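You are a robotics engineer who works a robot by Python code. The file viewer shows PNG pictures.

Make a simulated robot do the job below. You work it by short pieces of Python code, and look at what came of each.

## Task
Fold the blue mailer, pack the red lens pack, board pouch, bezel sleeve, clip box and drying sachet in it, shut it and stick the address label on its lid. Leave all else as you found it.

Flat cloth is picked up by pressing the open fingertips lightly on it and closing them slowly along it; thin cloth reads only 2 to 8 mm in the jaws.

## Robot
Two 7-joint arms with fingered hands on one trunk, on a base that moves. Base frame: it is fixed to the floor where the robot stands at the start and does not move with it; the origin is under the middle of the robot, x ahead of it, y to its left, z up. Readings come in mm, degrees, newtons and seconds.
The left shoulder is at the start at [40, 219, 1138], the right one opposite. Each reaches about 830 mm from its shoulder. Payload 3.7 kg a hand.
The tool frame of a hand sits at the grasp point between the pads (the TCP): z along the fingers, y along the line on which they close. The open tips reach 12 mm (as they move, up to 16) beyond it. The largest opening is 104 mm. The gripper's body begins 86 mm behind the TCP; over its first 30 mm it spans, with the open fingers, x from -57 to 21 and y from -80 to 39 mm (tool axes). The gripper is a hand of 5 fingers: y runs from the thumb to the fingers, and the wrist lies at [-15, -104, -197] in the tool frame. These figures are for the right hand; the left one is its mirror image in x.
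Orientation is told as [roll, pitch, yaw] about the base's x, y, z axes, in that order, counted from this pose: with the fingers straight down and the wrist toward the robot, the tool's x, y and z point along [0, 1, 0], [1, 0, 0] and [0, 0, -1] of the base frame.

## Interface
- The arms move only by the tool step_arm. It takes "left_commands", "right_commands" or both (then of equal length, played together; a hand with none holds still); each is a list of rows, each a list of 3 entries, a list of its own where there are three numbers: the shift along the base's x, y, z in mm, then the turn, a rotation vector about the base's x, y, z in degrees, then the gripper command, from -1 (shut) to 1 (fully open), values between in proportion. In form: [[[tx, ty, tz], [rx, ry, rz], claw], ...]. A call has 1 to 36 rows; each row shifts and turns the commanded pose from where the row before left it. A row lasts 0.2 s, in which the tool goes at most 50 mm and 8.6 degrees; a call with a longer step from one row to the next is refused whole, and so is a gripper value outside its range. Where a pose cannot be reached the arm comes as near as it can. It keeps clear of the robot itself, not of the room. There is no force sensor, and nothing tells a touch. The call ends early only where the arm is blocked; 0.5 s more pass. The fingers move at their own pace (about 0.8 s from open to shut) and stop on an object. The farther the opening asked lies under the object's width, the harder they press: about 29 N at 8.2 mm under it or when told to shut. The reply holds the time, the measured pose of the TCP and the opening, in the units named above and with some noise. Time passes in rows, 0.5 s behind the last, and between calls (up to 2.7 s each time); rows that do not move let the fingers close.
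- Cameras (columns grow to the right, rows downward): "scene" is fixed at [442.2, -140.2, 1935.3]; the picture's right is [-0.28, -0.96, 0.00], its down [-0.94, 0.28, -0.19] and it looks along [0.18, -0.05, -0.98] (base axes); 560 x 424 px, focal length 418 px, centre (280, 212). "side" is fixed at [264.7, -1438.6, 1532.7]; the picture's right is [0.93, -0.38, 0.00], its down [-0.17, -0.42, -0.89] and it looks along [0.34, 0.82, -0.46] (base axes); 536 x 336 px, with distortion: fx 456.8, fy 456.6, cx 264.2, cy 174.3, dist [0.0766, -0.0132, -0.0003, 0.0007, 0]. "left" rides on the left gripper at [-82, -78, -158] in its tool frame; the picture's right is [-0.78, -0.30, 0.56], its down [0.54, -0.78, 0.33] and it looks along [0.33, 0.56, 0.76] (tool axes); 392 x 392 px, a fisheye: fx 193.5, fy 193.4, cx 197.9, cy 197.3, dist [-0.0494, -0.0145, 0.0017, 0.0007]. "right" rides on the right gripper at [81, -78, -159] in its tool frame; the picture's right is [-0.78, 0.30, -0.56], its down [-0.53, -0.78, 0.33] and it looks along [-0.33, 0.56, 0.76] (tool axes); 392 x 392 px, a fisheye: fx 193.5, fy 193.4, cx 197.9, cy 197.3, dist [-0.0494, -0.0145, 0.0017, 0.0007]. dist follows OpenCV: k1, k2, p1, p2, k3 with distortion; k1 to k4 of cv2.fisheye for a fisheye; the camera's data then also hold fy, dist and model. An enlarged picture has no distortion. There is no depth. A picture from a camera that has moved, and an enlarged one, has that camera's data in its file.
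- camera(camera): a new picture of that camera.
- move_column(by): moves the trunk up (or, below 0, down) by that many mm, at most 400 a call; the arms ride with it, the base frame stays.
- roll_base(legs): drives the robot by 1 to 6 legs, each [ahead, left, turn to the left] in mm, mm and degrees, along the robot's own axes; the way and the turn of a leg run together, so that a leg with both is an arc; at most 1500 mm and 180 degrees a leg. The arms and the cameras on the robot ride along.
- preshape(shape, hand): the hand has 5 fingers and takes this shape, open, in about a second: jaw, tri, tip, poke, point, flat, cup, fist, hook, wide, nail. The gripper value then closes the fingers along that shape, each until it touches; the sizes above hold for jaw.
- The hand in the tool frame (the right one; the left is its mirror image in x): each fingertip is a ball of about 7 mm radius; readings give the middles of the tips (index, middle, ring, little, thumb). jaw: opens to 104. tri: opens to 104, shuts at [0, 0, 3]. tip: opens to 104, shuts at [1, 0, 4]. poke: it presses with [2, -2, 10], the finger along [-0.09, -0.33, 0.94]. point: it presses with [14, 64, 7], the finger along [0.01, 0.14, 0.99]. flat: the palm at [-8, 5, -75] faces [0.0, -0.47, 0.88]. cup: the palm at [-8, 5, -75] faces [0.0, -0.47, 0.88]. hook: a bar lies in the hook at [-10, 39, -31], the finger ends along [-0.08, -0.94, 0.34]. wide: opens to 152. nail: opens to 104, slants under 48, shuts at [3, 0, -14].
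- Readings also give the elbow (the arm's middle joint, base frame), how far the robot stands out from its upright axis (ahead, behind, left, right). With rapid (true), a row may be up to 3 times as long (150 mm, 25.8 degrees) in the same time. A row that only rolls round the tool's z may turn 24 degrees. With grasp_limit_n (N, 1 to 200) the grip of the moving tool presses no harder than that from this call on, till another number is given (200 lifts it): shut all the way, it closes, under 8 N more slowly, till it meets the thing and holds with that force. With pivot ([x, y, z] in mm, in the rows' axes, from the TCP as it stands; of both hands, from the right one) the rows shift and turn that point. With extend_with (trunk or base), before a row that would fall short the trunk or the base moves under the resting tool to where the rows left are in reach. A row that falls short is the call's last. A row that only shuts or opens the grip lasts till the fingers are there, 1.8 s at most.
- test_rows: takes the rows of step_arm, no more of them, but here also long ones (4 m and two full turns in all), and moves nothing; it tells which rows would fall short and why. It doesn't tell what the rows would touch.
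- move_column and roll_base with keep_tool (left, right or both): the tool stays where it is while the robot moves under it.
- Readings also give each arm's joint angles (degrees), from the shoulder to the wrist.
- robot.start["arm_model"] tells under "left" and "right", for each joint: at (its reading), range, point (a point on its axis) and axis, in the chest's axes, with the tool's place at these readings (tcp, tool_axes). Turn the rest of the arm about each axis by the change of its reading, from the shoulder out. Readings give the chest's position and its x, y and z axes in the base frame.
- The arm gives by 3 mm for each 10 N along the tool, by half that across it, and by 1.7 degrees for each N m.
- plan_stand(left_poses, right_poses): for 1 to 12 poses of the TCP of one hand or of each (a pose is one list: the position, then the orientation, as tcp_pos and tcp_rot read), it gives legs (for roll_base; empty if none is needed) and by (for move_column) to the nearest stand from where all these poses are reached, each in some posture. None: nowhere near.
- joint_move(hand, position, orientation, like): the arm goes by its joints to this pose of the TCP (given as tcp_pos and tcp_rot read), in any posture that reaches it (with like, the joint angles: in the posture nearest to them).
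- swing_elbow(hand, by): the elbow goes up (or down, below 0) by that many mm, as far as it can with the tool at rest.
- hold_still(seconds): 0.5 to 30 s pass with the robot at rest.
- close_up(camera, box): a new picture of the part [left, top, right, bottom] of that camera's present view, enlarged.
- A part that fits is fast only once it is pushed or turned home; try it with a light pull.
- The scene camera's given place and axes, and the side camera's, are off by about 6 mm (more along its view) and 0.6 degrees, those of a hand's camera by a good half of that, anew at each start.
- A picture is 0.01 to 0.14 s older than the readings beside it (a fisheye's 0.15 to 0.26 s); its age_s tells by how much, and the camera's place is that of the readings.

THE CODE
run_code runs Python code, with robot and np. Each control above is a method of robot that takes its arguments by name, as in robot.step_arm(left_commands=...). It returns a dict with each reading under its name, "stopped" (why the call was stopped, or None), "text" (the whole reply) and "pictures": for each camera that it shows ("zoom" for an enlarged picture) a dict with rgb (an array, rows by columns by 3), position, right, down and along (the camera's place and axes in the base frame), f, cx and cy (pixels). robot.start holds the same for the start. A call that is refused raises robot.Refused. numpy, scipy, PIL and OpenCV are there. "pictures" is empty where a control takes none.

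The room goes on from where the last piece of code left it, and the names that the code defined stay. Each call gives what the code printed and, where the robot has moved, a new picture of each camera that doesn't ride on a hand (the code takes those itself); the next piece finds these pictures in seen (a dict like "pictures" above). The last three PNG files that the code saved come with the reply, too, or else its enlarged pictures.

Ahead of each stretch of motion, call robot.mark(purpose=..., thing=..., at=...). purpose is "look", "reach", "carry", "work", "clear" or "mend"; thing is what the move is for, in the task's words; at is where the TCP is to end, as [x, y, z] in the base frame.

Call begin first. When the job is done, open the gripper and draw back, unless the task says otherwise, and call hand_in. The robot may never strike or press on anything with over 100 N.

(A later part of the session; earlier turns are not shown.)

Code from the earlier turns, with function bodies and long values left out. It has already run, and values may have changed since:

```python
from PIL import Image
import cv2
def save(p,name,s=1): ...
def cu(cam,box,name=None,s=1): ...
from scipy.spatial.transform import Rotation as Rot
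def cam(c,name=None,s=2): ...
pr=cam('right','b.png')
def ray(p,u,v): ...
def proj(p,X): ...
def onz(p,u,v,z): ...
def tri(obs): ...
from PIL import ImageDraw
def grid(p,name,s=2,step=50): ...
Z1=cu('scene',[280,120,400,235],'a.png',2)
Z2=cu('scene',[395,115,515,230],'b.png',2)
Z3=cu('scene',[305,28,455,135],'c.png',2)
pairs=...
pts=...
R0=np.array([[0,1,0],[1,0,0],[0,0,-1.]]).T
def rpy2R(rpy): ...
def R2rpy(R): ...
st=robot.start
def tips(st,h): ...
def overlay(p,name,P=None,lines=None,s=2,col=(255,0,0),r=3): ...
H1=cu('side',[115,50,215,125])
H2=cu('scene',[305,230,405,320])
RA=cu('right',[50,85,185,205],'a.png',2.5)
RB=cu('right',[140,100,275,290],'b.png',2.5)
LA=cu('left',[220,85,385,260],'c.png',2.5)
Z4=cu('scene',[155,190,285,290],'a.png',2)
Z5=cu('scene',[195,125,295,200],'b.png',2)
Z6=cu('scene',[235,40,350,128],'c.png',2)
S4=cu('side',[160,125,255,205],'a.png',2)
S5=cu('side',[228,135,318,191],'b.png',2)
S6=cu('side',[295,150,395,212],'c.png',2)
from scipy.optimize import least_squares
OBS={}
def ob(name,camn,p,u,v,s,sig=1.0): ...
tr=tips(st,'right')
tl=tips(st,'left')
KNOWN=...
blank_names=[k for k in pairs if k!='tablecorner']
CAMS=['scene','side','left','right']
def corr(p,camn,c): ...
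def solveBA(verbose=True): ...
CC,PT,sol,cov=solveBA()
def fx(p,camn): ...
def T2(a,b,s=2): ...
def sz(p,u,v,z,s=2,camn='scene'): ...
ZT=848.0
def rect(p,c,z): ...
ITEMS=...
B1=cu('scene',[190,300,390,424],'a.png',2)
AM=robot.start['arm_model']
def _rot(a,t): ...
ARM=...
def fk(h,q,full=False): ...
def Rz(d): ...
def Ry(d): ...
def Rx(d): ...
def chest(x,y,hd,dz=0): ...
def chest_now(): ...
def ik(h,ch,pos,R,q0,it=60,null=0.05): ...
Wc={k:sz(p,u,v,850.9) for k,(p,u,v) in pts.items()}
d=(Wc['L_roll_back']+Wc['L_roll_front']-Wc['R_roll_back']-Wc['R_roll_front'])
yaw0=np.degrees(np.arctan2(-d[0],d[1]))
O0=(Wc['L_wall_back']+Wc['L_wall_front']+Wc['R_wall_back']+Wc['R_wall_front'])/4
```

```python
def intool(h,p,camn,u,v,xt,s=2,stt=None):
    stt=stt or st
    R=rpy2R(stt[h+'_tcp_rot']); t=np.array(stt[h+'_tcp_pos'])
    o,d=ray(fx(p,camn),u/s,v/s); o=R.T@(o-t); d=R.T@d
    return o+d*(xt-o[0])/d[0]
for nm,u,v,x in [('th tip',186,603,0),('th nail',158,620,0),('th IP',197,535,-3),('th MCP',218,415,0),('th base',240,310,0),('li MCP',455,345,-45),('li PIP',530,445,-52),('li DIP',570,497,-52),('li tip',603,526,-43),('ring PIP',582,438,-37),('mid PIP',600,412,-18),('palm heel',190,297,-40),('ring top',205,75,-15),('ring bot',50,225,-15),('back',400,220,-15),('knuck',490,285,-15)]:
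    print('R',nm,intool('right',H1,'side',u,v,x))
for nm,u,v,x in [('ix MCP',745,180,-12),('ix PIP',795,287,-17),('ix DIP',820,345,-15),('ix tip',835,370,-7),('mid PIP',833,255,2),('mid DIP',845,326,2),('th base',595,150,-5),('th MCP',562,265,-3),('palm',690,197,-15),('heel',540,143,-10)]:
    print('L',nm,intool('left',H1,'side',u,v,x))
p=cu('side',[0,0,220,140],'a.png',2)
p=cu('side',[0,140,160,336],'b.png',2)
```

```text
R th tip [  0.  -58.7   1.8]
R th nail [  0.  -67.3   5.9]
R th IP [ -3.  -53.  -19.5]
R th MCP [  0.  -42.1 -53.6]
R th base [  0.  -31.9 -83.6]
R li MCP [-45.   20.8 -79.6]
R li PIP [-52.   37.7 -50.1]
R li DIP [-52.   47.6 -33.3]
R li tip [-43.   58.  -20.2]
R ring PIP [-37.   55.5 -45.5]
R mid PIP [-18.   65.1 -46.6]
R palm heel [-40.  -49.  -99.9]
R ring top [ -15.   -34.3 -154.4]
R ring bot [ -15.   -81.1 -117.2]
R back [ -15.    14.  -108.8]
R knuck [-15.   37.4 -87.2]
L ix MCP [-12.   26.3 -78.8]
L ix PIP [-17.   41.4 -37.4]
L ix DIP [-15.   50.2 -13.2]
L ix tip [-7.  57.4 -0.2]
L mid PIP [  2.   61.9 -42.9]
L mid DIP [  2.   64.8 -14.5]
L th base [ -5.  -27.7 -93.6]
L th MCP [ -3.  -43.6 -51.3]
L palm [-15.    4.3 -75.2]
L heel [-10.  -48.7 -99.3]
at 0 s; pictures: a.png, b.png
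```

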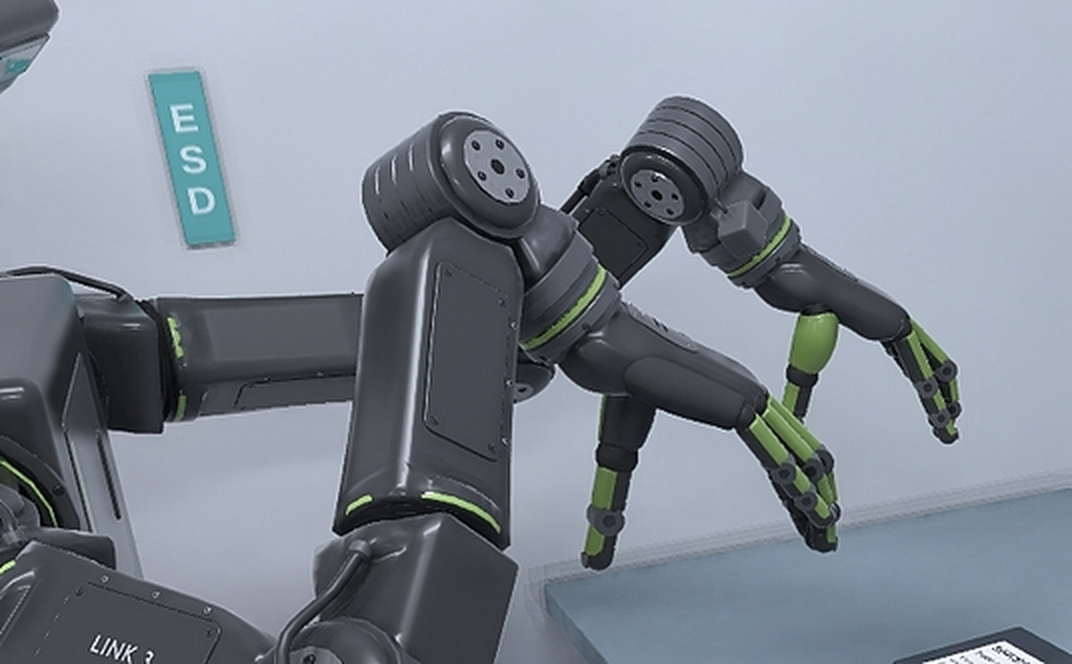

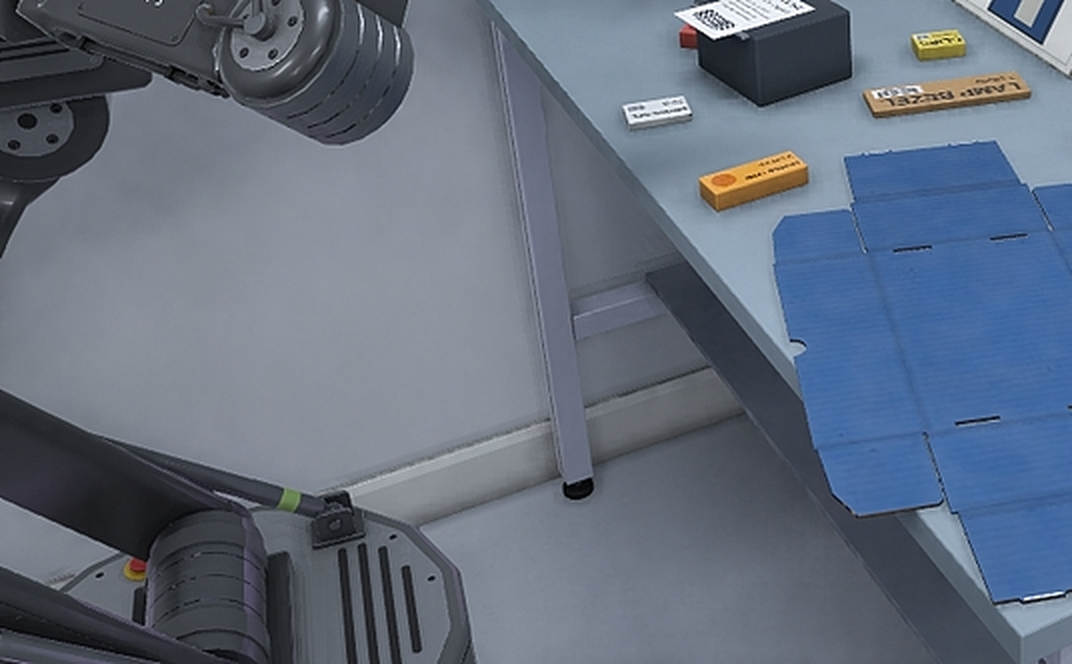

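```python
from scipy.interpolate import PchipInterpolator
from scipy.spatial.transform import RotationSpline, Slerp
TC=np.array([555.4,-829.9,848.0]); TY=8.2
def tab(a,b,h=0): return TC+Rz(TY)@np.array([a,b,h])
def totab(X): return Rz(-TY)@(np.array(X)-TC)
class Box:
    def __init__(s,O,yaw): s.O=np.array(O,float); s.yaw=yaw
    def w(s,v,u=None,h=None):
        p=np.array(v,float) if u is None else np.array([v,u,h],float)
        return s.O+p@Rz(s.yaw).T
    def l(s,X): return (np.array(X)-s.O)@Rz(s.yaw)
    def R(s,yaw=0,pitch=0,roll=0): return Rz(s.yaw+yaw)@Ry(pitch)@Rx(roll)@R0
    def Rs(s,hand,psi,e=0,rho=0):
        # handshake pose: tool z heading psi, dipping e, index on top, rolled rho about z
        base=np.array([[0,0,1.],[0,-1,0],[1,0,0]]).T if hand=='right' else np.array([[0,0,-1.],[0,1,0],[1,0,0]]).T
        return Rz(s.yaw+psi)@Ry(e)@Rx(rho)@base
def mir(h,p):
    p=np.array(p,float)
    if h=='left': p[...,0]*=-1
    return p
def handpts(h,op):
    # capsules of the jaw shape at an opening: dict name -> list of (point, radius)
    k=1-op/104.
    def fing(pts,rad,ang,tip):
        P=np.array(pts,float); a=np.radians(ang*k); d=P-P[0]
        Q=P.copy(); Q[:,1]=P[0,1]+d[:,1]*np.cos(a)-d[:,2]*np.sin(a); Q[:,2]=P[0,2]+d[:,1]*np.sin(a)+d[:,2]*np.cos(a)
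        t=P[-1]*(1-k)+np.array(tip)*k; Q+=np.outer(np.linalg.norm(d,axis=1)/np.linalg.norm(d[-1]),t-Q[-1])
        return list(zip(mir(h,Q),rad))
    D={'index':fing([(12,26,-79),(12,43,-37),(9,52,-13),(6,58.5,3)],[11,9.5,8,7.3],34,(6,7,4)),
     'middle':fing([(-8,32,-86),(-11,62,-44),(-11,65,-14),(-11,58.5,4)],[11,9.5,8,7.3],32,(-11,7,4)),
     'ring':fing([(-27,28,-84),(-30,55,-45),(-29,61,-17),(-28,59,0.5)],[11,9.5,8,7.3],34,(-27,8,0)),
     'little':fing([(-45,21,-80),(-46,39,-50),(-45,49,-33),(-43,57,-19)],[11,9.5,8,7.3],38,(-42,10,-12)),
     'thumb':fing([(3,-30,-90),(2,-43,-52),(0,-53,-20),(0,-58.7,2)],[19,14,10.5,8],-30,(0,-8,3)),
     'palm1':list(zip(mir(h,[(8,22,-86),(0,-42,-118)]),[15,22])),
     'palm2':list(zip(mir(h,[(-42,18,-86),(-32,-42,-118)]),[15,22])),
     'palm3':list(zip(mir(h,[(-16,24,-90),(-16,-42,-118)]),[15,22])),
     'wrist':list(zip(mir(h,[(-15,-72,-155),(-15,-104,-197)]),[38,48])),
     'cam':list(zip(mir(h,[(15,-85,-165),(70,-82,-165),(88,-82,-168)]),[8,9,21]))}
    return D
def spheres(h,pos,R,op,n=5):
    N=[];P=[];Rr=[]
    for k,c in handpts(h,op).items():
        for (a,ra),(b,rb) in zip(c[:-1],c[1:]):
            for t in np.linspace(0,1,n+1): N.append(k); P.append(a+(b-a)*t); Rr.append(ra+(rb-ra)*t)
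    return np.array(N),pos+np.array(P)@R.T,np.array(Rr)
def tip(h,name,op): return handpts(h,op)[name][-1][0]
def at(h,name,X,R,op):
    # pose that puts that fingertip's middle at X
    t=tip(h,name,op) if isinstance(name,str) else np.array(name,float)
    return (np.array(X)-R@t,R,op)
# blank model: panels in the box frame; angles in degrees
ANG0=dict(F=0,B=0,lid=0,tuck=0,FL=0,FR=0,BL=0,BR=0,WL=0,WR=0,L=0,L1=0,L2=0,R=0,R1=0,R2=0)
ear=[(118.5,80),(186,80.5),(190,85),(190,137),(165.5,150),(118.5,153)]
wing=[(110.5,158),(128,163),(146.5,176),(164,197),(179,222),(179,274),(110.5,298)]
def panels(ang):
    A=dict(ANG0); A.update(ang); hz=-1.5
    def hinge(T,p,ax,a):
        Rr=_rot(ax,np.radians(a)); p=np.array(p,float); return (T[0]@Rr,T[0]@(p-Rr@p)+T[1])
    I=(np.eye(3),np.zeros(3)); out={}
    def add(n,T,poly): out[n]=np.array([[v,u,hz] for v,u in poly])@T[0].T+T[1]
    add('base',I,[(-77,-122),(77,-122),(77,122),(-77,122)])
    TF=hinge(I,(-77,0,hz),(0,1,0),A['F']); add('F',TF,[(-77,-118.5),(-77,118.5),(-155,118.5),(-155,-118.5)])
    TB=hinge(I,(77,0,hz),(0,-1,0),A['B']); add('B',TB,[(77,-118.5),(77,118.5),(155.5,118.5),(155.5,-118.5)])
    TL=hinge(TB,(155.5,0,hz),(0,-1,0),A['lid']); add('lid',TL,[(155.5,-110.5),(155.5,110.5),(306.5,110.5),(306.5,-110.5)])
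    TT=hinge(TL,(306.5,0,hz),(0,-1,0),A['tuck']); add('tuck',TT,[(306.5,-105),(306.5,105),(362,104.5),(373,98),(379,84),(379,-84),(373,-98),(362,-104.5)])
    for s,n in ((1,'L'),(-1,'R')):
        add('F'+n,hinge(TF,(0,118.5*s,hz),(s,0,0),A['F'+n]),[(-v,u*s) for u,v in ear])
        add('B'+n,hinge(TB,(0,118.5*s,hz),(s,0,0),A['B'+n]),[(v,u*s) for u,v in ear])
        add('W'+n,hinge(TL,(0,110.5*s,hz),(s,0,0),A['W'+n]),[(v,u*s) for u,v in wing])
        T1=hinge(I,(0,122*s,hz),(s,0,0),A[n]); add(n,T1,[(-78,122*s),(78,122*s),(78,200*s),(-78,200*s)])
        T2_=hinge(T1,(0,200*s,hz),(s,0,0),A[n+'1']); add(n+'1',T2_,[(-74,200*s),(74,200*s),(74,207*s),(-74,207*s)])
        T3=hinge(T2_,(0,207*s,hz),(s,0,0),A[n+'2']); add(n+'2',T3,[(-74,207*s),(74,207*s),(71,282*s),(-71,282*s)])
    return out
def polydist(poly,P):
    n=np.cross(poly[1]-poly[0],poly[2]-poly[1]); n/=np.linalg.norm(n)
    ins=np.ones(len(P),bool); de=np.full(len(P),1e9)
    for a,b in zip(poly,np.roll(poly,-1,0)):
        e=b-a; ins&=(np.cross(e,P-a)@n)>=0
        t=np.clip((P-a)@e/(e@e),0,1); de=np.minimum(de,np.linalg.norm(P-a-np.outer(t,e),axis=1))
    return np.where(ins,np.abs((P-poly[0])@n),de)-1.5
def boxdist(P,lo,hi):
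    d=np.maximum(np.array(lo)-P,P-np.array(hi)); return np.linalg.norm(np.maximum(d,0),axis=1)+np.minimum(d.max(1),0)
def clear(h,pose,box,ang,lim=6,other=None,extra=None):
    N,P,r=spheres(h,*pose); out=[]
    Pl=box.l(P)
    for k,poly in panels(ang).items():
        d=polydist(poly,Pl)-r; i=d.argmin()
        if d[i]<lim: out.append(f'{k}:{N[i]} {d[i]:.0f}')
    Pt=(P-TC)@Rz(TY)
    for k,lo,hi in [('table',(0,0,-27),(665,1500,0)),('frame',(30,30,-75),(640,1470,0)),('leg',(30,30,-848),(80,80,0)),('orange',(35,533,0),(132,574,21))]:
        d=boxdist(Pt,lo,hi)-r; i=d.argmin()
        if d[i]<lim: out.append(f'{k}:{N[i]} {d[i]:.0f}')
    if other is not None:
        N2,P2,r2=spheres('left' if h=='right' else 'right',*other)
        D=np.linalg.norm(P[:,None]-P2[None],axis=2)-r[:,None]-r2[None]; i,j=np.unravel_index(D.argmin(),D.shape)
        if D[i,j]<30: out.append(f'OTHER {N[i]}-{N2[j]} {D[i,j]:.0f}')
    return out
B0=Box(O0,yaw0)
overlay(fx(cu('scene',[280,25,515,240]),'scene'),'a.png',lines=[B0.w(np.vstack([p,p[:1]])+[0,0,1.5]) for p in panels({}).values()])
print(totab(O0))
```

```text
[153.5 273.2   2.9]
at 0 s; pictures: a.png
```

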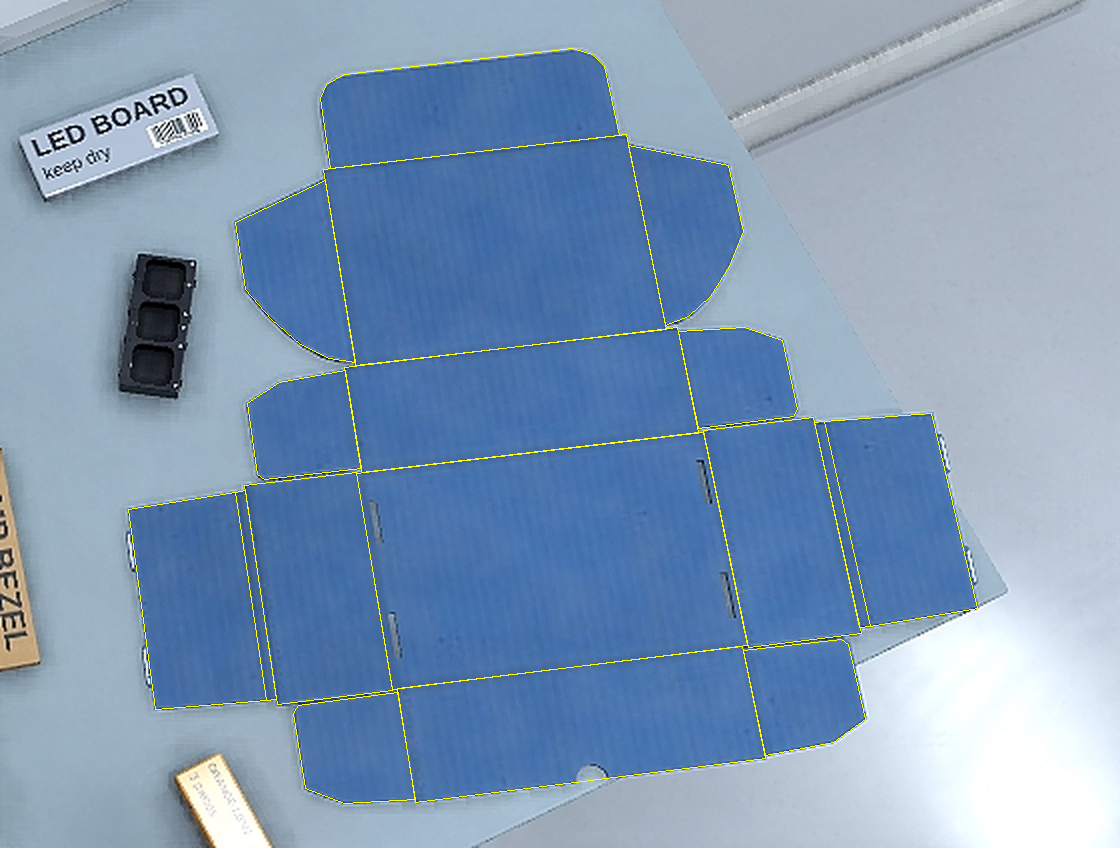

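```python
BA=Box(tab(122,140,2.9),TY-22)
print(BA.O,BA.yaw)
def hold(box,v=-8,u=35,h=0,yaw=-55,op=50):
    R=box.R(yaw); return (box.w(v,u,11.3+h),R,op)
HL=hold(BA)
print('hold',clear('left',HL,BA,dict(F=118,B=112),lim=15))
def Pf(th,r=63,d=9.5,u=-95):
    t=np.radians(th); return np.array([-77-r*np.cos(t)-d*np.sin(t),u,-1.5+r*np.sin(t)-d*np.cos(t)])
def Pb(th,r=108,d=9,u=-97):
    t=np.radians(th); return np.array([77+r*np.cos(t)+d*np.sin(t),u,-1.5+r*np.sin(t)-d*np.cos(t)])
for th,yaw,pitch in [(-12,40,-60),(0,40,-58),(20,38,-50),(45,33,-38),(70,28,-25),(90,22,-15),(115,15,-5)]:
    p=at('right','thumb',BA.w(Pf(th)),BA.R(yaw,pitch),40)
    print('F',th,BA.l(p[0]),'wrist',BA.l(p[0]+p[1]@[-15,-104,-197]),clear('right',p,BA,dict(F=max(th,0)),other=HL))
for th,psi,e,rho in [(-8,85,-12,0),(0,85,-12,0),(20,92,-10,0),(45,100,-5,0),(70,108,0,0),(90,112,5,0),(110,112,5,-20),(110,112,5,20)]:
    p=at('right','index',BA.w(Pb(th)),BA.Rs('right',psi,e,rho),0)
    print('B',th,BA.l(p[0]),'wrist',BA.l(p[0]+p[1]@[-15,-104,-197]),clear('right',p,BA,dict(F=90,B=max(th,0)),other=HL))
```

```text
[ 656.2 -673.9  850.9] -13.8
hold ['base:middle -0', 'F:thumb -4', 'B:little -7', 'lid:palm2 -16', 'tuck:wrist 0', 'WL:wrist -1', 'table:middle 3', 'frame:middle 3']
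F -12 [-127.9  -87.6    1.2] wrist [-288.7 -242.2    9.7] ['F:thumb -4', 'FR:thumb -2']
F 0 [-130.5  -87.1   13.7] wrist [-291.1 -241.4   29.9] ['F:thumb -11', 'FR:thumb -2']
F 20 [-127.1  -85.4   33.9] wrist [-289.5 -231.2   80.8] ['F:thumb -9', 'FR:thumb 1']
F 45 [-111.4  -84.1   55.3] wrist [-273.7 -207.3  146.5] ['F:thumb -4']
F 70 [-86.4 -83.8  68.4] wrist [-236.1 -180.4  203. ] ['F:thumb -0']
F 90 [-62.5 -85.3  71.1] wrist [-197.3 -155.9  234.5] ['F:thumb -0']
F 115 [-32.7 -88.   64.6] wrist [-145.5 -133.7  251.8] ['F:thumb 0']
B -8 [175.5 -99.  -32.1] wrist [  55.4 -278.8  -87.8] ['R2:cam -3', 'table:thumb 3']
B 0 [177.8 -99.  -17.2] wrist [  57.7 -278.8  -72.8] ['lid:index -0', 'WR:index -0', 'R2:cam -1', 'table:thumb 4']
B 20 [ 174.7 -100.1   20.4] wrist [  77.4 -295.1  -28.6] ['B:thumb 1', 'lid:thumb -0', 'BR:thumb -4', 'WR:thumb -1', 'R2:wrist -19']
B 45 [ 153.4 -101.6   62.2] wrist [  84.9 -311.7   30.1] ['B:thumb 1', 'lid:thumb -8', 'BR:thumb -2', 'WR:thumb -11', 'R2:wrist -5']
B 70 [ 117.  -103.    90.9] wrist [  78.9 -322.5   75.9] ['lid:thumb -8', 'WR:thumb -14']
B 90 [  81.2 -103.8  100.9] wrist [  58.8 -325.9  103.1] ['B:ring 4', 'lid:thumb -6', 'WR:thumb -13']
B 110 [  46.1 -103.    95.4] wrist [  35.4 -323.7   63.1] ['B:ring 3', 'lid:thumb -7', 'WR:thumb -13']
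B 110 [  42.1 -104.2  100.2] wrist [  19.6 -322.9  138.7] ['B:ring -8', 'lid:middle -8', 'BR:little -10', 'WR:thumb -12']
at 0 s; pictures: none, as the robot has not moved
```

```python
for z in (50,250): print(z,[sz(B1,u,v,z)[:2].round() for u,v in [(455,383),(315,428),(585,397),(205,525),(797,585),(865,780),(118,695)]])
def hold(box,v=10,u=50,h=0,yaw=-35,op=24,pitch=0):
    R=box.R(yaw,pitch); N,P,r=spheres('left',np.zeros(3),R,op); low=(P[:,2]-r).min()
    return (box.w(v,u,-low+h),R,op)
HL=hold(BA)
for F,B in [(110,90),(120,100),(90,110)]: print('hold',F,B,clear('left',HL,BA,dict(F=F,B=B),lim=10))
RS=BA.w(-390,-110,0); HD=BA.yaw+25; print(RS,HD,totab(RS))
ch=chest(RS[0],RS[1],HD)
q=np.array(st['right_joint angles'])
def show(tag,h,p,ang,box,other=None):
    global q
    q,e1,e2,P=ik(h,ch,p[0],p[1],q)
    print(tag,box.l(p[0]).round(),'wr',box.l(P[5]).round(),'elb',box.l(P[3]).round(),'q',q.round(),round(e1,1),round(e2,1),clear(h,p,box,ang,other=other))
for th,r,yaw,pitch in [(-16,66,55,-70),(-3,66,55,-68),(20,66,52,-58),(45,66,45,-42),(70,65,40,-27),(90,64,35,-15),(115,64,35,-5)]:
    p=at('right','thumb',BA.w(Pf(th,r,u=-60)),BA.R(yaw,pitch),36); show(f'F{th}','right',p,dict(F=max(th,0)),BA,HL)
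for th,r,yaw,pitch,roll in [(-25,112,88,-78,0),(-12,112,90,-78,0),(10,112,92,-72,0),(35,110,95,-62,0),(65,100,100,-50,0),(90,75,103,-45,0),(110,68,105,-45,20)]:
    p=at('right','index',BA.w(Pb(th,r)),BA.R(yaw,pitch,roll),0); show(f'B{th}','right',p,dict(F=90,B=max(th,0)),BA,HL)
q=np.array(st['left_joint angles'])
show('H0','left',hold(B0),{},B0); show('H','left',HL,{},BA)
```

```text
50 [array([253., -47.]), array([253.,  66.]), array([ 214., -141.]), array([209., 166.]), array([  36., -254.]), array([-111., -259.]), array([111., 262.])]
250 [array([273., -57.]), array([273.,  44.]), array([ 238., -141.]), array([234., 133.]), array([  79., -242.]), array([ -52., -247.]), array([146., 219.])]
hold 110 90 ['base:middle -0', 'B:ring 10', 'table:middle 3', 'frame:middle 3']
hold 120 100 ['base:middle -0', 'F:thumb 8', 'B:little -1', 'lid:palm2 -6', 'table:middle 3', 'frame:middle 3']
hold 90 110 ['base:middle -0', 'B:ring -11', 'lid:palm2 -17', 'WL:palm2 6', 'table:middle 3', 'frame:middle 3']
[ 251.2 -687.7  850.9] 11.2 [-280.8  184.1    2.9]
F-16 [-134.  -55.   -4.] wr [-356. -171.  107.] elb [-82. -72. 141.] q [  63.  -21. -145.  142. -162.  113.    8.] 211.5 84.8 ['F:thumb 3', 'FR:palm2 2']
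F-3 [-138.  -54.   10.] wr [-349. -167.  105.] elb [-76. -69. 153.] q [  66.  -21. -145.  142. -162.  113.    7.] 198.8 80.5 ['F:thumb -7']
F20 [-135.  -51.   35.] wr [-310. -149.  104.] elb [-55. -59. 218.] q [  80.  -21. -145.  142. -162.  113.    3.] 145.1 56.6 ['F:thumb -7']
F45 [-118.  -48.   58.] wr [-248. -120.  123.] elb [-50. -57. 331.] q [ 102.  -21. -145.  142. -160.  113.   -1.] 91.1 20.2 ['F:thumb -3']
F70 [-92. -46.  70.] wr [-172.  -97.  183.] elb [ -42. -123.  445.] q [ 123.   -9. -144.  142. -158.  105.  -12.] 130.0 21.0 ['F:thumb -0']
F90 [-67. -46.  72.] wr [-130.  -99.  235.] elb [  22. -258.  429.] q [ 120.   19. -132.  142. -148.   87.  -41.] 101.0 14.7 ['F:thumb -0']
F115 [-38. -46.  65.] wr [-107. -113.  252.] elb [  45. -337.  367.] q [ 109.   35. -119.  142. -138.   79.  -68.] 35.3 5.1 ['F:thumb -0']
B-25 [ 181. -103.  -63.] wr [ 182. -272. -135.] elb [ -32. -272.   66.] q [  44.   18.  -87.    4. -144. -110. -127.] 47.5 10.0 ['WR:middle 4']
B-12 [ 191. -102.  -40.] wr [ 172. -221. -140.] elb [ -39. -247.   62.] q [  45.   13. -102.    4. -128. -113. -117.] 97.3 22.3 ['lid:middle -1', 'WR:palm2 -12']
B10 [ 195. -103.    4.] wr [ 22. 101. -87.] elb [-120.  -82.   94.] q [  49.  -21. -101.    4. -136. -113.  -33.] 394.2 122.5 ['lid:index -8', 'WR:little -10']
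B35 [ 179. -103.   50.] wr [ -44.   70. -156.] elb [-155.  -98.   58.] q [  39.  -21. -106.    4. -150. -113.  -16.] 419.7 142.3 ['lid:middle -9', 'WR:palm2 -15']
B65 [ 135. -103.   83.] wr [-673. -223. -158.] elb [-477. -248.   60.] q [ -38.  -21. -100.    4. -145. -113.  110.] 745.2 49.4 ['lid:index -9', 'WR:palm1 -17']
B90 [  94. -103.   71.] wr [-267.  -43.  845.] elb [-273. -162.  576.] q [168. -21. -29.   4. -75. -52. 170.] 1042.4 126.2 ['B:index -0', 'lid:index -2', 'WR:index -3']
B110 [  71. -101.   62.] wr [-267.  -45.  845.] elb [-273. -164.  577.] q [ 168.  -21.  -23.    4.  -83. -113.  170.] 891.9 170.6 ['B:index 0', 'lid:index 5']
H0 [10. 50. 11.] wr [-67. 122. 209.] elb [-317.  261.  142.] q [ 51.  43. -54. 109.  67. -68.  -2.] 0.0 0.0 ['base:middle -0', 'table:middle 3', 'frame:middle 3']
H [10. 50. 11.] wr [-67. 122. 209.] elb [-271.  315.  122.] q [ 54.  25. -63. 109.  54. -73.  12.] 0.0 0.0 ['base:middle -0', 'table:middle 3', 'frame:middle 3']
at 0 s; pictures: none, as the robot has not moved
```

```python
q=np.array([50,35,-55,110,50,-70,10.])
show('start','right',(BA.w(-150,-200,120),BA.R(45,-40),36),{},BA)
for th,r,yaw,pitch in [(-16,66,55,-70),(-3,66,55,-68),(20,66,52,-58),(45,66,45,-42),(70,65,40,-27),(90,64,35,-15),(115,64,35,-5)]:
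    p=at('right','thumb',BA.w(Pf(th,r,u=-60)),BA.R(yaw,pitch),36); show(f'F{th}','right',p,dict(F=max(th,0)),BA,HL)
show('mid','right',(BA.w(50,-230,120),BA.R(70,-40),36),{},BA)
show('mid','right',(BA.w(170,-230,20),BA.R(80,-60),36),{},BA)
for th,r,yaw,pitch,roll in [(-25,112,88,-78,0),(-12,112,90,-78,0),(10,112,92,-72,0),(35,110,95,-62,0),(65,100,100,-50,0),(90,75,103,-45,0),(110,68,105,-45,20)]:
    p=at('right','index',BA.w(Pb(th,r)),BA.R(yaw,pitch,roll),0); show(f'B{th}','right',p,dict(F=90,B=max(th,0)),BA,HL)
```

```text
start [-150. -200.  120.] wr [-254. -499.  171.] elb [ -96. -532.  416.] q [ -21.  119.  -99.  142. -117.  -81.  125.] 172.3 27.2 []
F-16 [-134.  -55.   -4.] wr [-249. -245.  -34.] elb [-169. -507.   71.] q [  -3.   51.  -80.  123. -116.  -62.  121.] 0.0 0.0 ['F:thumb 3', 'FR:palm2 2']
F-3 [-138.  -54.   10.] wr [-253. -245.  -13.] elb [-170. -512.   75.] q [  -4.   52.  -80.  128. -113.  -59.  116.] 0.0 0.0 ['F:thumb -7']
F20 [-135.  -51.   35.] wr [-261. -236.   51.] elb [-182. -518.   76.] q [ -8.  52. -75. 141. -93. -54.  95.] 0.0 0.0 ['F:thumb -7']
F45 [-118.  -48.   58.] wr [-249. -205.   66.] elb [-202. -494.   48.] q [-10.  44. -67. 142. -59. -64.  59.] 102.1 14.1 ['F:thumb -3']
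F70 [-92. -46.  70.] wr [-198. -140.  115.] elb [-210. -407.   -5.] q [ -3.  26. -53. 142. -29. -90.  34.] 130.7 21.0 ['F:thumb -0']
F90 [-67. -46.  72.] wr [-156. -100.  193.] elb [-221. -281.  -29.] q [   4.    3.  -39.  142.  -20. -110.   16.] 72.2 14.5 ['F:thumb -0']
F115 [-38. -46.  65.] wr [-116. -108.  241.] elb [-257. -173.   -8.] q [   6.  -18.  -21.  142.  -22. -113.   -9.] 22.0 3.5 ['F:thumb -0']
mid [  50. -230.  120.] wr [  -7. -429.  204.] elb [-161. -309.  -15.] q [  13.    7.   55.  129.   86. -112.  -39.] 0.1 0.0 []
mid [ 170. -230.   20.] wr [ 146. -452.   28.] elb [-114. -318.    5.] q [  21.   13.   51.   76.   91. -107.  -79.] 0.0 0.0 []
B-25 [ 181. -103.  -63.] wr [ 188. -318. -124.] elb [ -47. -293.   50.] q [  36.   14.   42.   20.   92. -107. -119.] 0.1 0.0 ['WR:middle 4']
B-12 [ 191. -102.  -40.] wr [ 206. -317. -101.] elb [ -41. -290.   56.] q [  38.   14.   41.   23.   92. -108. -114.] 0.0 0.0 ['lid:middle -1', 'WR:palm2 -12']
B10 [ 195. -103.    4.] wr [ 218. -322.  -35.] elb [ -63. -274.   38.] q [  34.   10.   40.   47.   93. -105.  -96.] 0.0 0.0 ['lid:index -8', 'WR:little -10']
B35 [ 179. -103.   50.] wr [ 213. -324.   50.] elb [ -75. -273.   29.] q [  31.    9.   35.   68.   91. -104.  -79.] 0.0 0.0 ['lid:middle -9', 'WR:palm2 -15']
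B65 [ 135. -103.   83.] wr [ 187. -316.  129.] elb [ -84. -287.   22.] q [  28.   11.   28.   86.   90. -106.  -64.] 0.0 0.0 ['lid:index -9', 'WR:palm1 -17']
B90 [  94. -103.   71.] wr [ 156. -308.  137.] elb [-107. -303.    8.] q [  22.   12.   24.   95.   91. -106.  -61.] 0.0 0.0 ['B:index -0', 'lid:index -2', 'WR:index -3']
B110 [  71. -101.   62.] wr [ 201. -275.  115.] elb [ -76. -314.   28.] q [  27.   17.   13.   80.  101. -113.  -55.] 0.0 0.0 ['B:index 0', 'lid:index 5']
at 0 s; pictures: none, as the robot has not moved
```

```python
def wrist(h,p): return p[0]+p[1]@mir(h,[-15,-104,-197])
RP=[at('right','thumb',BA.w(Pf(th,r,u=-60)),BA.R(yaw,pitch),36) for th,r,yaw,pitch in [(-16,66,55,-70),(-3,66,55,-68),(20,66,52,-58),(45,66,45,-42),(70,65,40,-27),(90,64,35,-15),(115,64,35,-5)]]
RP+=[at('right','index',BA.w(Pb(th,r)),BA.R(yaw,pitch,roll),0) for th,r,yaw,pitch,roll in [(-22,108,88,-74,0),(-12,108,90,-74,0),(10,108,92,-70,0),(35,108,95,-62,0),(65,100,100,-50,0),(90,75,103,-45,0),(110,68,105,-45,20)]]
RP+=[(BA.w(-85,-170,50),BA.Rs('right',50,20),0),(BA.w(-40,-110,50),BA.Rs('right',90,20),0),(BA.w(90,-170,50),BA.Rs('right',100,15),0),(BA.w(10,-265,0),BA.R(90,-55),36),(BA.w(10,-125,130),BA.R(90,-20),36),(BA.w(10,-110,35),BA.R(90,0),36)]
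LP=[hold(B0,u=40,yaw=-25),hold(BA,u=40,yaw=-25)]
WR=np.array([BA.l(wrist('right',p)) for p in RP]); WL=np.array([BA.l(wrist('left',p)) for p in LP])
best=[]
for v in range(-560,-300,15):
  for u in range(-450,50,15):
    for hd in range(10,60,5):
      for dz in (-100,-50,0,50):
        c=np.array([v,u,286+dz]); sr=c+Rz(hd)@[41,-220,0]; sl=c+Rz(hd)@[41,218,0]
        d=np.r_[np.linalg.norm(WR-sr,axis=1),np.linalg.norm(WL-sl,axis=1)]
        m=min(d.min()-215,600-d.max())
        t=totab(BA.w(v,u,0))
        if np.hypot(t[0]-55,t[1]-55)<370: continue
        best.append((m,v,u,hd,dz,d.min(),d.max()))
best.sort(reverse=True)
for b in best[:8]: print(np.round(b))
for dz in (-100,-50,0,50): print([np.round(b) for b in best if b[4]==dz][0])
```

```text
[  65. -320. -390.   35.  -50.  280.  534.]
[  64. -305. -405.   35.  -50.  279.  531.]
[  64. -305. -375.   30.  -50.  279.  533.]
[  63. -305. -375.   20. -100.  280.  537.]
[  62. -320. -390.   25. -100.  280.  538.]
[  62. -305. -420.   35.  -50.  284.  538.]
[  61. -335. -390.   30. -100.  276.  532.]
[  61. -305. -375.   40.    0.  276.  539.]
[  63. -305. -375.   20. -100.  280.  537.]
[  65. -320. -390.   35.  -50.  280.  534.]
[  61. -305. -375.   40.    0.  276.  539.]
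[  36. -305. -360.   45.   50.  251.  560.]
at 0 s; pictures: none, as the robot has not moved
```

```python
def ik_all(h,ch,pos,R,sw):
    # analytic-ish: numeric IK seeded and held at an elbow swivel angle
    pass
def torso_clear(h,ch,P,pose):
    c,C=ch; pts_=[];rr=[]
    for t in np.linspace(0,1,6): pts_.append(P[3]+(P[5]-P[3])*t); rr.append(48)
    for t in np.linspace(0.4,1,3): pts_.append(P[1]+(P[3]-P[1])*t); rr.append(50)
    N,S,r=spheres(h,*pose,n=2)
    A=(np.vstack([pts_,S])-c)@C; r=np.r_[rr,r]
    return (boxdist(A,(-130,-130,-420),(80,130,60))-r).min()
def ik2(h,ch,pose,q0,j2=35):
    c,C=ch; p=C.T@(pose[0]-c); Rt=C.T@pose[1]; rng=ARM[h]['rng']
    def f(q):
        pp,RR=fk(h,q)
        mid=rng.mean(1); half=(rng[:,1]-rng[:,0])/2
        return np.r_[(pp-p),200*Rot.from_matrix(Rt@RR.T).as_rotvec(),3*((q-mid)/half)**4,0.02*(q[1]-j2),0.004*(q-q0)]
    s=least_squares(f,np.clip(q0,rng[:,0]+1.1,rng[:,1]-1.1),bounds=(rng[:,0]+1,rng[:,1]-1),xtol=1e-4,ftol=1e-4,max_nfev=40)
    pp,RR,P,AX=fk(h,s.x,True); P=P@C.T+c
    return s.x,np.linalg.norm(s.fun[:6]),P
def evalstand(v,u,hd,dz,verbose=False):
    X=BA.w(v,u,0); ch=chest(X[0],X[1],BA.yaw+hd,dz); out=[]
    for h,PP,q in (('right',RP,np.array([30,35,-40,100,20,-40,20.])),('left',LP,np.array([54,25,-63,100,54,-73,12.]))):
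        for p in PP:
            q,e,P=ik2(h,ch,p,q); rng=ARM[h]['rng']; m=np.minimum(q-rng[:,0],rng[:,1]-q).min(); tc=torso_clear(h,ch,P,p)
            out.append((e,m,tc))
            if verbose: print(h,BA.l(p[0]).round(),q.round(),round(e,1),'tc',round(tc),'elb',BA.l(P[3]).round())
    o=np.array(out); return o[:,0].max(),o[:,1].min(),o[:,2].min()
for s in [(-320,-390,35,-50),(-380,-390,35,-50),(-400,-330,35,-50),(-420,-280,35,-80),(-380,-350,45,0),(-400,-400,45,-50),(-420,-330,45,-50),(-440,-230,35,-90)]:
    print(s,np.round(evalstand(*s),1))
evalstand(-400,-330,35,-50,True)
```

```text
(-320, -390, 35, -50) [  12.7    1.  -106.1]
(-380, -390, 35, -50) [ 58.    1.  -75.9]
(-400, -330, 35, -50) [  6.4   1.  -75.2]
(-420, -280, 35, -80) [ 24.3   1.  -64.6]
(-380, -350, 45, 0) [ 35.5   1.  -69.6]
(-400, -400, 45, -50) [ 17.8   1.  -65.7]
(-420, -330, 45, -50) [  7.6   1.  -52.4]
(-440, -230, 35, -90) [ 45.    1.  -78.1]
right [-134.  -55.   -4.] [ -1.  13. -62. 115. -97. -43.  91.] 0.0 tc -11 elb [-205. -532.  -76.]
right [-138.  -54.   10.] [ 10.  17. -73. 118. -84. -55.  83.] 0.0 tc 9 elb [-149. -514.  -67.]
right [-135.  -51.   35.] [ 13.  12. -72. 126. -64. -64.  61.] 0.0 tc 13 elb [-152. -481.  -69.]
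right [-118.  -48.   58.] [ 18.  -1. -65. 129. -46. -85.  41.] 0.0 tc 25 elb [-169. -406.  -62.]
right [-92. -46.  70.] [  27.  -10.  -55.  126.  -32. -103.   34.] 0.1 tc 13 elb [-155. -342.  -33.]
right [-67. -46.  72.] [  34.  -14.  -46.  119.  -24. -114.   33.] 0.1 tc 11 elb [-141. -307.   -6.]
right [-38. -46.  65.] [  34.  -22.  -32.  112.  -25. -114.   20.] 0.3 tc -4 elb [-169. -281.    5.]
right [ 180. -103.  -56.] [ 36.  29. -45.  50.   0.  59.  48.] 0.0 tc 98 elb [ -13. -502.   15.]
right [ 187. -103.  -38.] [ 40.  31. -51.  50.   4.  60.  49.] 0.0 tc 102 elb [   1. -502.   31.]
right [ 191. -103.    3.] [ 42.  36. -50.  59.  -2.  52.  58.] 0.0 tc 112 elb [  14. -524.   49.]
right [ 177. -103.   49.] [ 44.  42. -47.  73. -17.  43.  77.] 0.0 tc 122 elb [  25. -549.   72.]
right [ 135. -103.   83.] [ 57.  51. -61.  86. -27.  35.  96.] 0.0 tc 135 elb [  47. -573.  130.]
right [  94. -103.   71.] [ 65.  54. -74.  94. -25.  30.  97.] 0.0 tc 139 elb [  53. -582.  159.]
right [  71. -101.   62.] [ 68.  45. -76.  76. -18.  55. 101.] 0.0 tc 128 elb [  63. -531.  151.]
right [ -85. -170.   50.] [-12.  -5. -60. 134. -83. -87. 124.] 0.0 tc -75 elb [-310. -482.  -73.]
right [ -40. -110.   50.] [  3.  18. -38. 140. -18. -64. 108.] 0.1 tc 55 elb [-164. -538.  -68.]
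right [  90. -170.   50.] [  2.  34.  -8. 125.  38. -38.  82.] 0.0 tc 109 elb [-114. -615.  -26.]
right [  10. -265.    0.] [-23.  58.  -2. 121. -23.  29.  73.] 0.0 tc 146 elb [-125. -734.   74.]
right [  10. -125.  130.] [ 141.   39. -146.  121.  -42.    2.  159.] 1.8 tc 117 elb [   9. -545.  425.]
right [  10. -110.   35.] [ 131.   22. -146.  109.  -48.   12.  171.] 6.4 tc 92 elb [  16. -439.  419.]
left [-14. 176.  11.] [ 72.  38. -62.  69.  90. -68. -32.] 0.0 tc 123 elb [-389.  165.  165.]
left [10. 40. 11.] [ 74.  33. -71.  87.  83. -62. -11.] 0.0 tc 116 elb [-363.  155.  168.]
at 0 s; pictures: none, as the robot has not moved
```

```python
Z0={}
for h in ('left','right'):
    p,R,P,AX=fk(h,np.zeros(7),True); Z0[h]=(p,R,P,AX); print(h,np.round(AX,2).tolist())
def ikall(h,ch,pose,nsw=48):
    c,C=ch; p=C.T@(pose[0]-c); Rt=C.T@pose[1]; p0,R00,P,AX=Z0[h]; rng=ARM[h]['rng']
    S=P[1]; E=P[3]; Wp=P[5]; Rw=Rt@R00.T; w=p-Rw@(p0-Wp); d=np.linalg.norm(w-S)
    g=np.linspace(2,144,285); dd=np.array([np.linalg.norm(E-S+_rot(AX[3],np.radians(a))@(Wp-E)) for a in g])
    i0=dd.argmax()
    if d>dd[i0] or d<dd[-1]: return np.zeros((0,7)),np.zeros((0,3))
    j4=np.interp(-d,-dd[i0:],g[i0:]); R4=_rot(AX[3],np.radians(j4)); w0=E-S+R4@(Wp-E)
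    n=(w-S)/d; Ra=Rot.align_vectors([n],[w0/np.linalg.norm(w0)])[0].as_matrix()
    Ru=np.array([_rot(n,a)@Ra for a in np.linspace(0,2*np.pi,nsw,endpoint=False)])
    sg=[np.sign(AX[0][1]),np.sign(AX[1][0]),np.sign(AX[2][2]),0,np.sign(AX[4][2]),np.sign(AX[5][1]),np.sign(AX[6][2])]
    e1=Rot.from_matrix(Ru).as_euler('YXZ',degrees=True); e1b=np.c_[e1[:,0]+180,180-e1[:,1],e1[:,2]+180]
    e2=Rot.from_matrix(np.transpose(Ru@R4,(0,2,1))@Rw).as_euler('ZYZ',degrees=True); e2b=np.c_[e2[:,0]+180,-e2[:,1],e2[:,2]+180]
    Q=[];EL=[]
    for a in (e1,e1b):
        for b in (e2,e2b):
            q=np.c_[a*sg[:3],np.full(nsw,j4),b*sg[4:]]; q=(q+180)%360-180
            ok=((q>rng[:,0])&(q<rng[:,1])).all(1); Q.append(q[ok]); EL.append((S+Ru@(E-S))[ok])
    return np.vstack(Q),np.vstack(EL)@C.T+c
def scored(h,ch,pose):
    Q,EL=ikall(h,ch,pose); rng=ARM[h]['rng']; c,C=ch
    if len(Q)==0: return Q,EL,np.zeros(0)
    w=wrist(h,pose); N,S,r=spheres(h,*pose,n=2); tch=(boxdist((S-c)@C,(-130,-130,-420),(80,130,60))-r).min()
    m=np.minimum(Q-rng[:,0],rng[:,1]-Q).min(1)
    tc=np.min([boxdist((EL+(w-EL)*t-c)@C,(-130,-130,-420),(80,130,60))-48 for t in (0,.25,.5,.75,1)],0)
    tb=np.min([boxdist((EL+(w-EL)*t-TC)@Rz(TY),(0,0,-75),(665,1500,0))-52 for t in (0,.25,.5,.75)],0)
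    return Q,EL,np.minimum(np.minimum(m,np.minimum(tc,tch)/2),tb/2)
def chain(h,ch,PP,maxj=55):
    L=[scored(h,ch,p) for p in PP]
    if any(len(l[0])==0 for l in L): return -99,None
    V=L[0][2].copy(); BK=[]
    for a,b in zip(L[:-1],L[1:]):
        D=np.abs(a[0][:,None]-b[0][None]).max(2); M=np.where(D<maxj,V[:,None],-98)-D*0.002
        BK.append(M.argmax(0)); V=np.minimum(M.max(0),b[2])
    i=V.argmax(); sc=V[i]; idx=[i]
    for bk in BK[::-1]: i=bk[i]; idx.append(i)
    return sc,[(l[0][i],l[1][i],l[2][i]) for l,i in zip(L,idx[::-1])]
Q,EL=ikall('right',chest_now(),(np.array(st['right_tcp_pos']),rpy2R(st['right_tcp_rot']))); print(Q[np.abs(Q-st['right_joint angles']).max(1).argmin()])
def standA(v,u,hd,dz): X=BA.w(v,u,0); return chest(X[0],X[1],BA.yaw+hd,dz)
for s in [(-400,-330,35,-50),(-420,-280,35,-80),(-420,-330,45,-50),(-440,-230,35,-90),(-500,-60,15,0),(-520,-150,25,0),(-560,-60,10,0),(-380,-280,35,-80),(-450,-330,45,-100)]:
    ch=standA(*s); print(s,'F',round(chain('right',ch,RP[:7])[0]),'B',round(chain('right',ch,RP[7:14])[0]),'ears',round(chain('right',ch,RP[14:17],90)[0]),'flap',round(chain('right',ch,RP[17:],90)[0]),'L',round(chain('left',ch,LP)[0]))
```

```text
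left [[0.0, -1.0, 0.0], [1.0, 0.0, 0.0], [-0.0, 0.0, 1.0], [0.0, -1.0, 0.0], [-0.0, 0.0, 1.0], [-0.0, -1.0, 0.0], [-0.0, 0.0, 1.0]]
right [[0.0, -1.0, 0.0], [-1.0, -0.0, -0.0], [0.0, -0.0, -1.0], [-0.0, -1.0, 0.0], [0.0, -0.0, -1.0], [-0.0, -1.0, 0.0], [0.0, -0.0, -1.0]]
[  83.1   56.6  -41.4  121.8 -104.8  109.4 -127.3]
(-400, -330, 35, -50) F 7 B 47 ears -8 flap 22 L 57
(-420, -280, 35, -80) F 2 B 49 ears -99 flap 21 L 52
(-420, -330, 45, -50) F 2 B 46 ears -99 flap 18 L 38
(-440, -230, 35, -90) F -99 B 49 ears -99 flap 22 L 45
(-500, -60, 15, 0) F -99 B -99 ears -99 flap 31 L 44
(-520, -150, 25, 0) F 2 B -99 ears -99 flap 31 L 39
(-560, -60, 10, 0) F 11 B -99 ears 8 flap 13 L 44
(-380, -280, 35, -80) F -98 B 39 ears -99 flap 14 L 46
(-450, -330, 45, -100) F 5 B 51 ears -99 flap 22 L 27
at 0 s; pictures: none, as the robot has not moved
```

```python
prc=fx(pr,'right')
for u,v in [(467,697),(522,688)]: print(onz(prc,u/2,v/2,0))
def ortho(p,name,xr,yr,z,res):
    xs=np.arange(xr[1],xr[0],-res); ys=np.arange(yr[1],yr[0],-res)
    X,Y=np.meshgrid(xs,ys,indexing='ij'); P=np.c_[X.ravel(),Y.ravel(),np.full(X.size,z)]
    uv=proj(p,P).reshape(*X.shape,2).astype(np.float32)
    im=cv2.remap(np.asarray(p['rgb']).astype(np.uint8),uv[...,0]-0.5,uv[...,1]-0.5,cv2.INTER_CUBIC)
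    im=Image.fromarray(im); d=ImageDraw.Draw(im)
    for x in range(int(xr[0]//500*500),int(xr[1]),500):
        for y in range(int(yr[0]//500*500),int(yr[1]),500):
            a,b=(yr[1]-y)/res,(xr[1]-x)/res; d.ellipse([a-2,b-2,a+2,b+2],fill=(255,0,0)); d.text((a+3,b),f'{x},{y}',fill=(255,0,0))
    im.save(name)
ortho(prc,'a.png',(-1800,1400),(-2200,800),0,3.5)
ortho(fx(robot.start['pictures']['scene'],'scene'),'b.png',(-600,1600),(-1800,800),0,3)
p=cu('right',[200,300,340,392],'c.png',2)
```

```text
[   63.9 -1628.7     0. ]
[  123.9 -2064.8     0. ]
at 0 s; pictures: a.png, b.png, c.png
```

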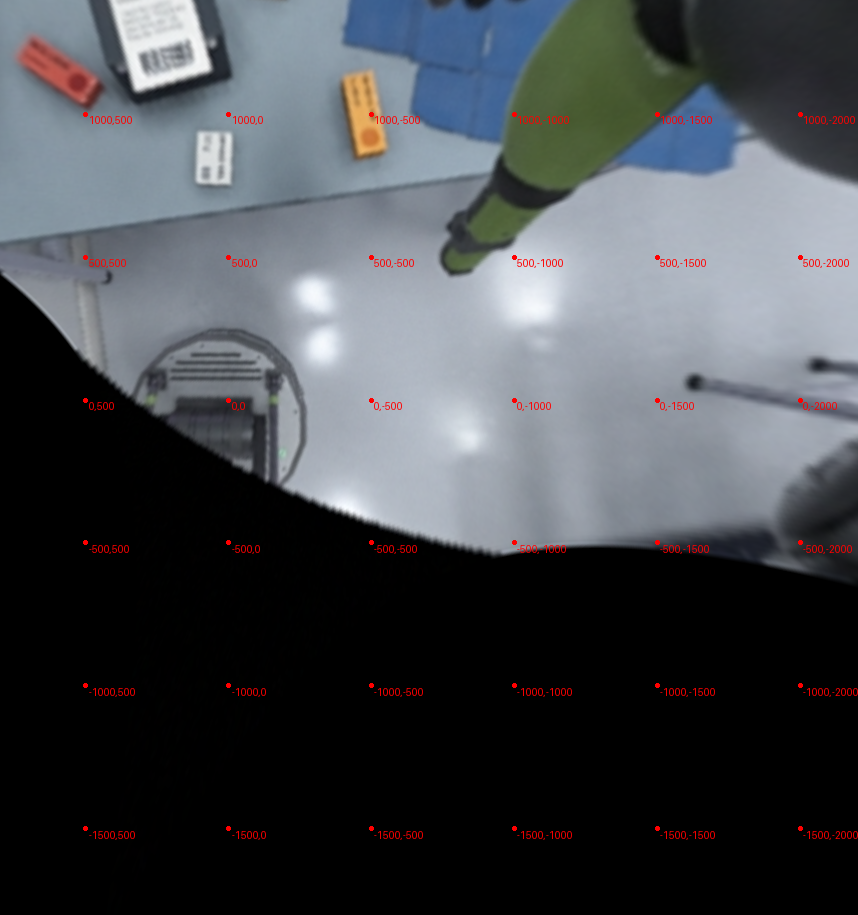

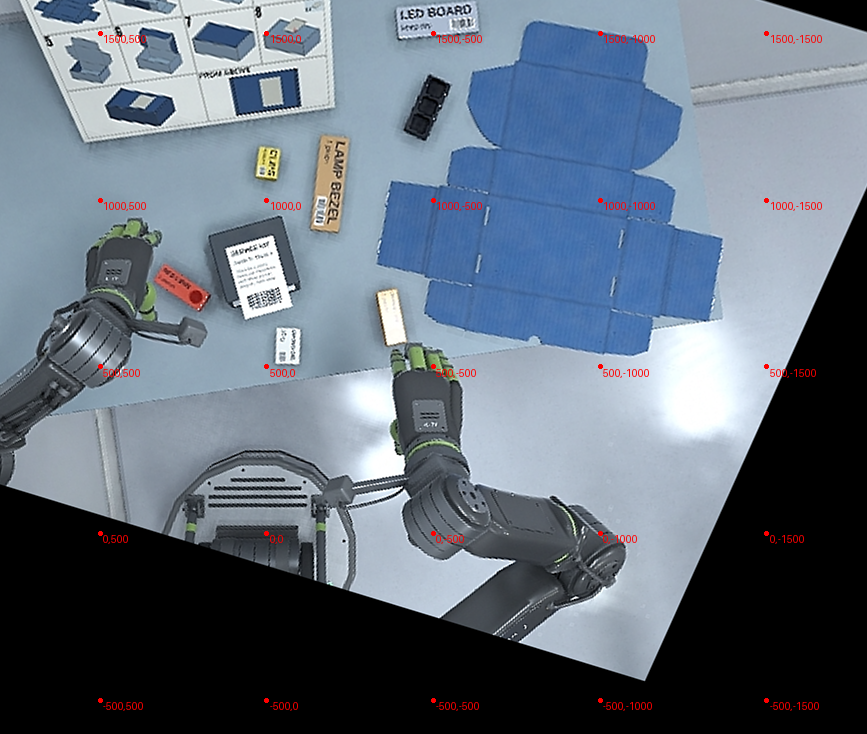

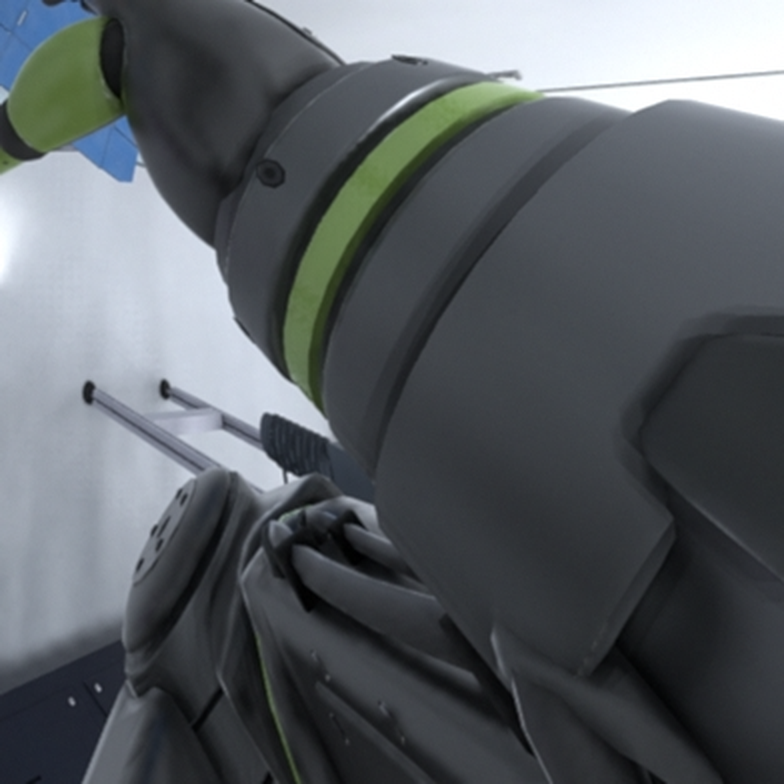

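```python
def rotF(box,th,R): return Rz(box.yaw)@Ry(th)@Rz(-box.yaw)@R
HL=hold(BA,u=40,yaw=-25)
FP=[]
for th,k,r in [(-16,0,66),(-3,0,66),(20,8,66),(45,26,66),(70,45,65),(90,62,64),(115,85,64)]:
    p=at('right','thumb',BA.w(Pf(th,r,u=-55)),rotF(BA,k,BA.R(62,-72)),36); FP.append(p)
    print(th,BA.l(wrist('right',p)).round(),clear('right',p,BA,dict(F=max(th,0)),other=HL))
BP=RP[7:14]
EP=[(BA.w(-125,-175,50),BA.R(75,-45),0),(BA.w(-70,-110,50),BA.R(85,-45),0),(BA.w(0,-220,50),BA.R(90,-45),0),(BA.w(90,-170,50),BA.R(95,-55),0)]
KP=RP[17:]
res=[]
for v in (-460,-420,-380,-340):
  for u in (-440,-400,-360,-320,-280):
    for hd in (35,45,55):
      for dz in (0,):
        ch=standA(v,u,hd,dz)
        sc=[chain('right',ch,FP)[0]]
        if sc[0]<0: continue
        sc+=[chain('right',ch,BP)[0],chain('right',ch,EP,90)[0],chain('right',ch,KP,90)[0],chain('left',ch,LP)[0]]
        res.append((min(sc),v,u,hd,dz,*sc))
res.sort(reverse=True)
for r_ in res[:12]: print(np.round(r_))
```

```text
-16 [-225. -251.  -42.] ['F:thumb 1', 'FR:palm2 -12']
-3 [-230. -251.  -27.] ['F:thumb -7', 'FR:palm2 1']
20 [-230. -251.   12.] ['F:thumb -6', 'FR:palm2 4']
45 [-214. -251.   65.] ['F:thumb -4', 'FR:palm2 5']
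70 [-179. -251.  109.] ['F:thumb -3', 'FR:palm2 5']
90 [-139. -251.  134.] ['F:thumb -3', 'FR:palm2 4']
115 [ -79. -251.  146.] ['F:thumb -2', 'FR:palm2 4']
[   9. -340. -440.   35.    0.   23.   26.    9.   26.   46.]
[   4. -340. -440.   45.    0.   26.   46.    4.   21.   18.]
[   4. -380. -400.   35.    0.   26.   14.    4.   29.   50.]
[   3. -340. -400.   35.    0.   21.   40.    3.   23.   55.]
[ -99. -340. -360.   55.    0.    5.   28.  -99.    0.   36.]
[ -99. -340. -360.   45.    0.   11.   35.  -99.    8.   54.]
[ -99. -340. -360.   35.    0.   10.   44.  -99.   16.   49.]
[ -99. -340. -400.   55.    0.   12.   32.  -99.    6.  -99.]
[ -99. -340. -400.   45.    0.   18.   40.  -99.   14.   44.]
[ -99. -340. -440.   55.    0.   19.   38.   -0.   13.  -99.]
[ -99. -380. -280.   35.    0.    3.   44.  -99.   12.   48.]
[ -99. -380. -320.   45.    0.    5.   40.  -99.    9.   45.]
at 0 s; pictures: none, as the robot has not moved
```

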